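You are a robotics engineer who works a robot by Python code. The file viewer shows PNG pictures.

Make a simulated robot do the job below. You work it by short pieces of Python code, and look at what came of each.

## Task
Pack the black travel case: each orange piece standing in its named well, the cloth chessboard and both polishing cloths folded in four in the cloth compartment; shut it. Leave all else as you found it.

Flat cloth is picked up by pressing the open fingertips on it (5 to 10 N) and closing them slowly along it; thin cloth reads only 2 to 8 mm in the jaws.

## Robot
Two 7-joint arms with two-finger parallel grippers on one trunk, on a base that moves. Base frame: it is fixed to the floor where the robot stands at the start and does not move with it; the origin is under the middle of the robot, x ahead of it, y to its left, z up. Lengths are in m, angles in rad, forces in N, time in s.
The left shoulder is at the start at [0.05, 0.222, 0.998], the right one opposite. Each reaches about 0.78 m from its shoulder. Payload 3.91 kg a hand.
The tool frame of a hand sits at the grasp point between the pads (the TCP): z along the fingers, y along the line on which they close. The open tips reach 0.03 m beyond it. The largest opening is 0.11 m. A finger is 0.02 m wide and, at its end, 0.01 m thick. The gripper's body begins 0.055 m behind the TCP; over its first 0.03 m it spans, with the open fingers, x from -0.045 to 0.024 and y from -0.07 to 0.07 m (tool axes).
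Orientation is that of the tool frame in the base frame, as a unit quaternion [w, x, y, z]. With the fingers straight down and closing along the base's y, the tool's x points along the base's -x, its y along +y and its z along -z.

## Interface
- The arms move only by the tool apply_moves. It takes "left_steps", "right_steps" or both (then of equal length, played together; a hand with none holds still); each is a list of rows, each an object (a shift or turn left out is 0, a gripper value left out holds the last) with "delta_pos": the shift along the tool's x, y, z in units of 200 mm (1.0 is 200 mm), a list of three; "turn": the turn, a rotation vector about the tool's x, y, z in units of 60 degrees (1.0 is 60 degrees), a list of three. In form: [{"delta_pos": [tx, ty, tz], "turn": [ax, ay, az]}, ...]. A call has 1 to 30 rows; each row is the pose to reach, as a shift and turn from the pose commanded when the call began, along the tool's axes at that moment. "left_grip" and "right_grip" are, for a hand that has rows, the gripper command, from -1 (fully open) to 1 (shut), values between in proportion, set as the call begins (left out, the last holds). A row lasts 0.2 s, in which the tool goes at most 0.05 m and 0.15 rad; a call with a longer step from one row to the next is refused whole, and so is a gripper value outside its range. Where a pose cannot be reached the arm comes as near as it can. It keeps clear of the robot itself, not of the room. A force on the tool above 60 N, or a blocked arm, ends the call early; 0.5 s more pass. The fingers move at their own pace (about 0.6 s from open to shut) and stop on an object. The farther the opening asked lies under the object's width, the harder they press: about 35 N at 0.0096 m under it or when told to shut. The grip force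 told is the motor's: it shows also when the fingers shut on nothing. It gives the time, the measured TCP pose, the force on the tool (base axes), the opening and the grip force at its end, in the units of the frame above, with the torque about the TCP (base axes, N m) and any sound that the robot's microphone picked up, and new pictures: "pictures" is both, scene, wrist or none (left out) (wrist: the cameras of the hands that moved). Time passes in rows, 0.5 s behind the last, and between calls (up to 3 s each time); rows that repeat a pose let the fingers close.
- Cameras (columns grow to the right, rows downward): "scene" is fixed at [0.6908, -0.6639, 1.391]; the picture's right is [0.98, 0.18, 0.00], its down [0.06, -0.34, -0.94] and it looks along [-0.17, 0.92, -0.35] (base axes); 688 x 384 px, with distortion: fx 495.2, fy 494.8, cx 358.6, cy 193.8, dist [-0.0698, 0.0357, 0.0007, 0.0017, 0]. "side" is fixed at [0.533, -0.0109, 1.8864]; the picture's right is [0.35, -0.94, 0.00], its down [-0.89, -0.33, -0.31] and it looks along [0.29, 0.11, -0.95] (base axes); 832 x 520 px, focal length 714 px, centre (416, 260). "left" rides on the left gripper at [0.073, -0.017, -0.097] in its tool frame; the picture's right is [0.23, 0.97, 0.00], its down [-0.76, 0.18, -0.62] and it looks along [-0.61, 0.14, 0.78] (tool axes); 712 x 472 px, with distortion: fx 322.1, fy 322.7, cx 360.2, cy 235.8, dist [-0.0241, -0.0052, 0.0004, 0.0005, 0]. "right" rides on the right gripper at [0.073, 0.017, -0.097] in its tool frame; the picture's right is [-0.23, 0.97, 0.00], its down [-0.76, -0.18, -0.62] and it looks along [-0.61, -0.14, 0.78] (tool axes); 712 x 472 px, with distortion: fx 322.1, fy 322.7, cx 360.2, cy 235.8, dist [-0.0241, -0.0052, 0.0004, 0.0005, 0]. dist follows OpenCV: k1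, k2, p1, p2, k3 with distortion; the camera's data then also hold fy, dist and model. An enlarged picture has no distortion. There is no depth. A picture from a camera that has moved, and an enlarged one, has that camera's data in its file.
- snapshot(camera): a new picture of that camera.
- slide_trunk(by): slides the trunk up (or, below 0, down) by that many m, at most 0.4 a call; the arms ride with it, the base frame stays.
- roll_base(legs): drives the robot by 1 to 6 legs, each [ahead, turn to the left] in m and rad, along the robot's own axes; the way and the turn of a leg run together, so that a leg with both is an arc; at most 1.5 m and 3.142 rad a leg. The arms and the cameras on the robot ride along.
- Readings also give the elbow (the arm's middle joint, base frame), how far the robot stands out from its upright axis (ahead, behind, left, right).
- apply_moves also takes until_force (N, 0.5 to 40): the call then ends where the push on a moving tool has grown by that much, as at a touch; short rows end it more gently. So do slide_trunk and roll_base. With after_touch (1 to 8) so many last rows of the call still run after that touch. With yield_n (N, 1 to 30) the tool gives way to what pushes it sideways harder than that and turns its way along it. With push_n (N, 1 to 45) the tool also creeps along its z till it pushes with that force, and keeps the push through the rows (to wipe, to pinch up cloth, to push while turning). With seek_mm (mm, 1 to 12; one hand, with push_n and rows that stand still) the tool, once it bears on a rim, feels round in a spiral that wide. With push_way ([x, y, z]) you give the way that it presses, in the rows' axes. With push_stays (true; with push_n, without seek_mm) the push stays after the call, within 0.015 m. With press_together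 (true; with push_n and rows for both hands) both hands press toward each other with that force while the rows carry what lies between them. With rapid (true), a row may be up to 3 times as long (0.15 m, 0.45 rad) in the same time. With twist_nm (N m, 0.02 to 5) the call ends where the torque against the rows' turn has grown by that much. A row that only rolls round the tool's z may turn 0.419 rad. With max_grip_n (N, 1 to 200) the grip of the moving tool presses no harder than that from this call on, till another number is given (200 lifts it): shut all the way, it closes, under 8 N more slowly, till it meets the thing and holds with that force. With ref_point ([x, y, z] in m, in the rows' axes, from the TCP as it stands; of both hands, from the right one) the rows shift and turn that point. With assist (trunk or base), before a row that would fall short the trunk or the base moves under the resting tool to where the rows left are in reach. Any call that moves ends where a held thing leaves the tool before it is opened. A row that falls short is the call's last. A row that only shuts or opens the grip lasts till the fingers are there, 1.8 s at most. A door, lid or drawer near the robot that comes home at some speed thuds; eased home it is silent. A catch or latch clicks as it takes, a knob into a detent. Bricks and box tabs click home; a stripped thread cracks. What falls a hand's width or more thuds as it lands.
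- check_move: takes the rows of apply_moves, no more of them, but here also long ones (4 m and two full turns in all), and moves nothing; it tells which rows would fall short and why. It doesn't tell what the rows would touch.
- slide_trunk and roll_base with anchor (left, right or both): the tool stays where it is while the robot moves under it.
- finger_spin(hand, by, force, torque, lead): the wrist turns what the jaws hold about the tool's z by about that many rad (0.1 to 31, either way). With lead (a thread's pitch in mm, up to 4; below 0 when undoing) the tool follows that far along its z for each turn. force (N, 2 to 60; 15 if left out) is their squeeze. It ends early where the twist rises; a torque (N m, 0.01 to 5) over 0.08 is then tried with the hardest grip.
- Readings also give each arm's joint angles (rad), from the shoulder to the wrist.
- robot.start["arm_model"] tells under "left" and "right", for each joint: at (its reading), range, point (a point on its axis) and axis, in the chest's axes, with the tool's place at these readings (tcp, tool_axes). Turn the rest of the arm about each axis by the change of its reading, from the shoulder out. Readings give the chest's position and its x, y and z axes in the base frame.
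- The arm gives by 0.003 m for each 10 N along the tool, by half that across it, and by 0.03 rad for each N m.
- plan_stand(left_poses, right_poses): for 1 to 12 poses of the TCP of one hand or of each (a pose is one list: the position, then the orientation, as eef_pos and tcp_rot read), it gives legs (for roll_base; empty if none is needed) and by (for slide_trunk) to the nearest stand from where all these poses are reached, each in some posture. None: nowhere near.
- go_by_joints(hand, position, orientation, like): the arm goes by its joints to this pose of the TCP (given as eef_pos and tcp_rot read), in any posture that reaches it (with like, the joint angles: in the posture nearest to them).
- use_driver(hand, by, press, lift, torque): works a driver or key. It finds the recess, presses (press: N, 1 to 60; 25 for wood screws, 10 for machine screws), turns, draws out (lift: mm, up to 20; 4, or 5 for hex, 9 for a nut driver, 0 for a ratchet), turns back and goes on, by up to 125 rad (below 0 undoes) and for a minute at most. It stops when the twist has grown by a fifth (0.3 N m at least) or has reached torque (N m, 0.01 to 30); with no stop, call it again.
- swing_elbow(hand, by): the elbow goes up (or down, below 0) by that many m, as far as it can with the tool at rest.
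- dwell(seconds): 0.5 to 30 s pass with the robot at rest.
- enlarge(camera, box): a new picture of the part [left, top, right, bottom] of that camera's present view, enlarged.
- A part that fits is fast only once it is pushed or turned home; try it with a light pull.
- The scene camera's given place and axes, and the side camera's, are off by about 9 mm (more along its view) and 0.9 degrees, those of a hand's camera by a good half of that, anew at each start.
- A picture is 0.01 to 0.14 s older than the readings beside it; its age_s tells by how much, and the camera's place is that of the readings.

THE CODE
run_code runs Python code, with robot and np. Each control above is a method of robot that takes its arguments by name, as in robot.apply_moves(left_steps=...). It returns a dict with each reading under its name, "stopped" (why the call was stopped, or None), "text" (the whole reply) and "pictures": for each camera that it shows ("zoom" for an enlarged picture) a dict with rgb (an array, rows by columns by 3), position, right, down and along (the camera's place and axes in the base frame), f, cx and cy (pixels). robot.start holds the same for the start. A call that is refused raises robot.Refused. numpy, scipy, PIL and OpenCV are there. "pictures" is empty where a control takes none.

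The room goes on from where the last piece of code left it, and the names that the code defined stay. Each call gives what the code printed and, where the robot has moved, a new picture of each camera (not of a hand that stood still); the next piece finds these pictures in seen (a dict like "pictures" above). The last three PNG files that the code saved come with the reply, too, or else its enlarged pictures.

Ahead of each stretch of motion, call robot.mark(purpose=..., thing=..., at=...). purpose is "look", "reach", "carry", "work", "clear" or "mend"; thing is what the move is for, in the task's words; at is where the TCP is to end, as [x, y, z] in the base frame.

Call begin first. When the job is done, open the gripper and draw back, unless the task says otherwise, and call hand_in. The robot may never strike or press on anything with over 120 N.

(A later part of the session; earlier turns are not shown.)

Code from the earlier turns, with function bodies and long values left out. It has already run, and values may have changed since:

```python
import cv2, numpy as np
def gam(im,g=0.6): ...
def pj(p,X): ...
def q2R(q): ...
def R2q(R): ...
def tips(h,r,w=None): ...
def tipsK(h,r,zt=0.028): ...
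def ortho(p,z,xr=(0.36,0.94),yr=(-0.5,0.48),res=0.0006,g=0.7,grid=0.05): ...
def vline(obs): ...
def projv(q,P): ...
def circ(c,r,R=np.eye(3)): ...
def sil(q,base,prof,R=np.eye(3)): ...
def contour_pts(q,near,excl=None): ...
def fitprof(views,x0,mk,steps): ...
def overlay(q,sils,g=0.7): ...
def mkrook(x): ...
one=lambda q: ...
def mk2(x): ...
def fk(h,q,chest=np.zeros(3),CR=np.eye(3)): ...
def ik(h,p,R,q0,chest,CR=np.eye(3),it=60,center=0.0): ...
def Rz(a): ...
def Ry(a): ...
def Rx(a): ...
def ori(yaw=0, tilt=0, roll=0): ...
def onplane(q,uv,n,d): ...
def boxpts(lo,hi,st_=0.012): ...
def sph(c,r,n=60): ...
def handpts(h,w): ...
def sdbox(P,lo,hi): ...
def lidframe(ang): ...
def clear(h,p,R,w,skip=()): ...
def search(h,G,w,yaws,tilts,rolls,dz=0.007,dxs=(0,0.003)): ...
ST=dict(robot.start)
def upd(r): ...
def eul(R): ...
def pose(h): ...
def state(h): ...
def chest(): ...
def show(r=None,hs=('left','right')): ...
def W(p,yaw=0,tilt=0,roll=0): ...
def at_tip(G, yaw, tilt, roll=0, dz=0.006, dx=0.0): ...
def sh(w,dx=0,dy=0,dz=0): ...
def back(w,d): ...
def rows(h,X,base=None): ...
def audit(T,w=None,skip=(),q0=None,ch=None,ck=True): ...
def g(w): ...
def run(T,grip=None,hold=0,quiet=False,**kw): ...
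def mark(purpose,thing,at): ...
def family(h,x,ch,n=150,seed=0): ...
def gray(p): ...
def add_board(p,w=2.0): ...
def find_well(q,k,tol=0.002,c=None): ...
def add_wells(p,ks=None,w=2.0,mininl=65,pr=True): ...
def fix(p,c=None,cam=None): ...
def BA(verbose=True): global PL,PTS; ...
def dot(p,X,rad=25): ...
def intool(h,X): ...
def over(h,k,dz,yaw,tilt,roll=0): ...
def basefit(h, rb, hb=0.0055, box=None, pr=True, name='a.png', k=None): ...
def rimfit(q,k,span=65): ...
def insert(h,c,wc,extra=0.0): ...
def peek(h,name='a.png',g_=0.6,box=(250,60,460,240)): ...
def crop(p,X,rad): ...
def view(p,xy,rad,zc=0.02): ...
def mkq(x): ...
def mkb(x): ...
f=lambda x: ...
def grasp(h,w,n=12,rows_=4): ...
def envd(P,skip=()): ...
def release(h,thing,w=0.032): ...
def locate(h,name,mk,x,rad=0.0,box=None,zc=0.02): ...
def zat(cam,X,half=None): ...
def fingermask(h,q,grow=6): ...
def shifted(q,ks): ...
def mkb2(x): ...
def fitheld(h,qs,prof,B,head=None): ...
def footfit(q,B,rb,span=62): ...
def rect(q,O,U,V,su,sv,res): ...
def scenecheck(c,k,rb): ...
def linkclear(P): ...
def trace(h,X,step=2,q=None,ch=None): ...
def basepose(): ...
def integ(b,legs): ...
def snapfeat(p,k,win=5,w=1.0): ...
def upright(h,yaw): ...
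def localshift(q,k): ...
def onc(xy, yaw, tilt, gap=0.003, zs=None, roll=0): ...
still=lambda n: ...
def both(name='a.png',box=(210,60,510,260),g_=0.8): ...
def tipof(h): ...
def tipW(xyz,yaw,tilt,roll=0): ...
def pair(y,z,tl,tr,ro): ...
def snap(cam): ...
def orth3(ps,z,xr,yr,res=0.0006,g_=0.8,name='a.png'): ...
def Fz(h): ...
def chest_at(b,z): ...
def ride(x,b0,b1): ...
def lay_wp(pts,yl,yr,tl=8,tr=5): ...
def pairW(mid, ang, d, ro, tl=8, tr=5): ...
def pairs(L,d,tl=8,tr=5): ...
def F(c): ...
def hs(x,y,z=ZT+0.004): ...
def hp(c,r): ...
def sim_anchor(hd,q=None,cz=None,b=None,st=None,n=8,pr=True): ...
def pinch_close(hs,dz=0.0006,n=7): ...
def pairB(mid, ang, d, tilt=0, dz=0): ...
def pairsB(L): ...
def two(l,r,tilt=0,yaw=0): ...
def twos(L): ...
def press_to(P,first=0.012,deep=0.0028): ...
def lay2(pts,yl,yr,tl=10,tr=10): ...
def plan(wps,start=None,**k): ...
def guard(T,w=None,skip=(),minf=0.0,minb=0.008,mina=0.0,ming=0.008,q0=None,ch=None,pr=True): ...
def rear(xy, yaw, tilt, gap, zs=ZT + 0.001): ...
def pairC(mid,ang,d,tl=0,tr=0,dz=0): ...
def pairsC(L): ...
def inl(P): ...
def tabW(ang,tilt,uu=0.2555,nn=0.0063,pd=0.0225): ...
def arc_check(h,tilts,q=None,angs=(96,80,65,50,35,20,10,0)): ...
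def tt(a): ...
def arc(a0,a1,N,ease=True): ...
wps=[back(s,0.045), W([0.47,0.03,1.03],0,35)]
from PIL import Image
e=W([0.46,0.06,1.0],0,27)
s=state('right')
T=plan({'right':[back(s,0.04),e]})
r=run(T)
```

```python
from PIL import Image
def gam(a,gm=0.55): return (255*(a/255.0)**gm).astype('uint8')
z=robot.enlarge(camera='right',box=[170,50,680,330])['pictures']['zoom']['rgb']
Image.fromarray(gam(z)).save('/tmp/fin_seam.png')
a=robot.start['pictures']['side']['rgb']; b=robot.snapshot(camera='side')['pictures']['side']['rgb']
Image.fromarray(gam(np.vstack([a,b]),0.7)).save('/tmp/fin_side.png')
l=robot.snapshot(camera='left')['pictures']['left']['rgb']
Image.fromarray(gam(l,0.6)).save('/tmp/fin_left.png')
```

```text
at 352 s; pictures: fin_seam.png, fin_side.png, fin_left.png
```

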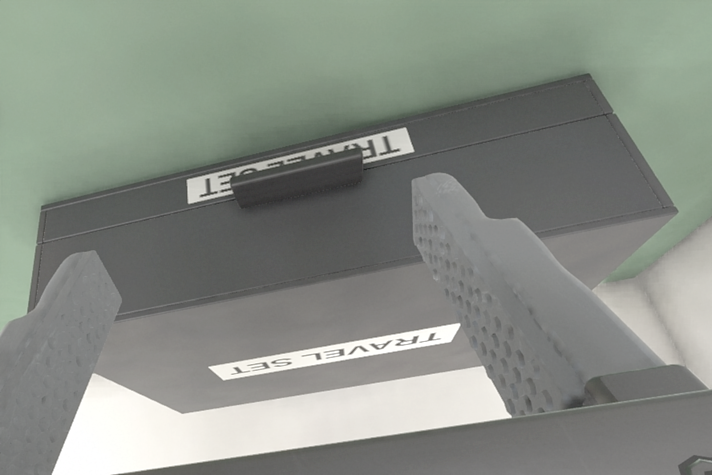

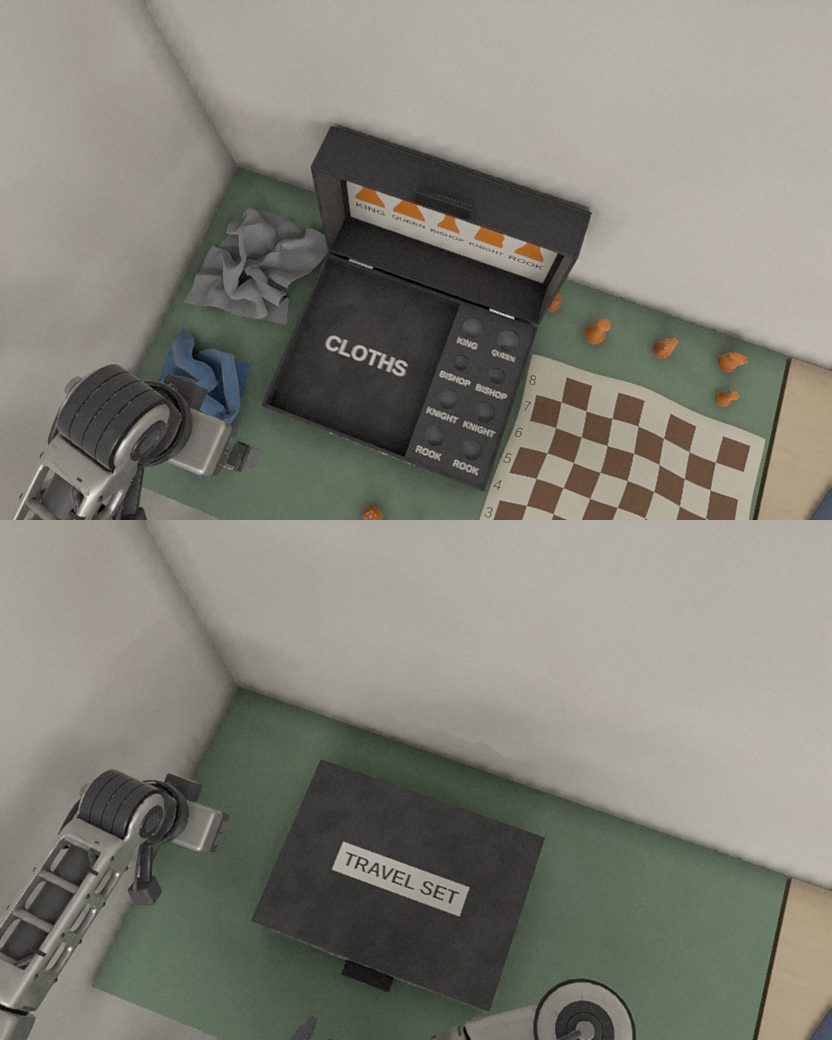

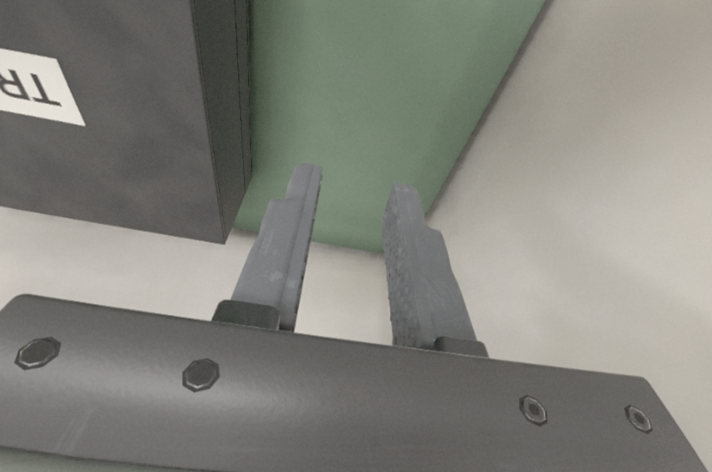

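Request:
hand_in()

```text
Handed in.
```

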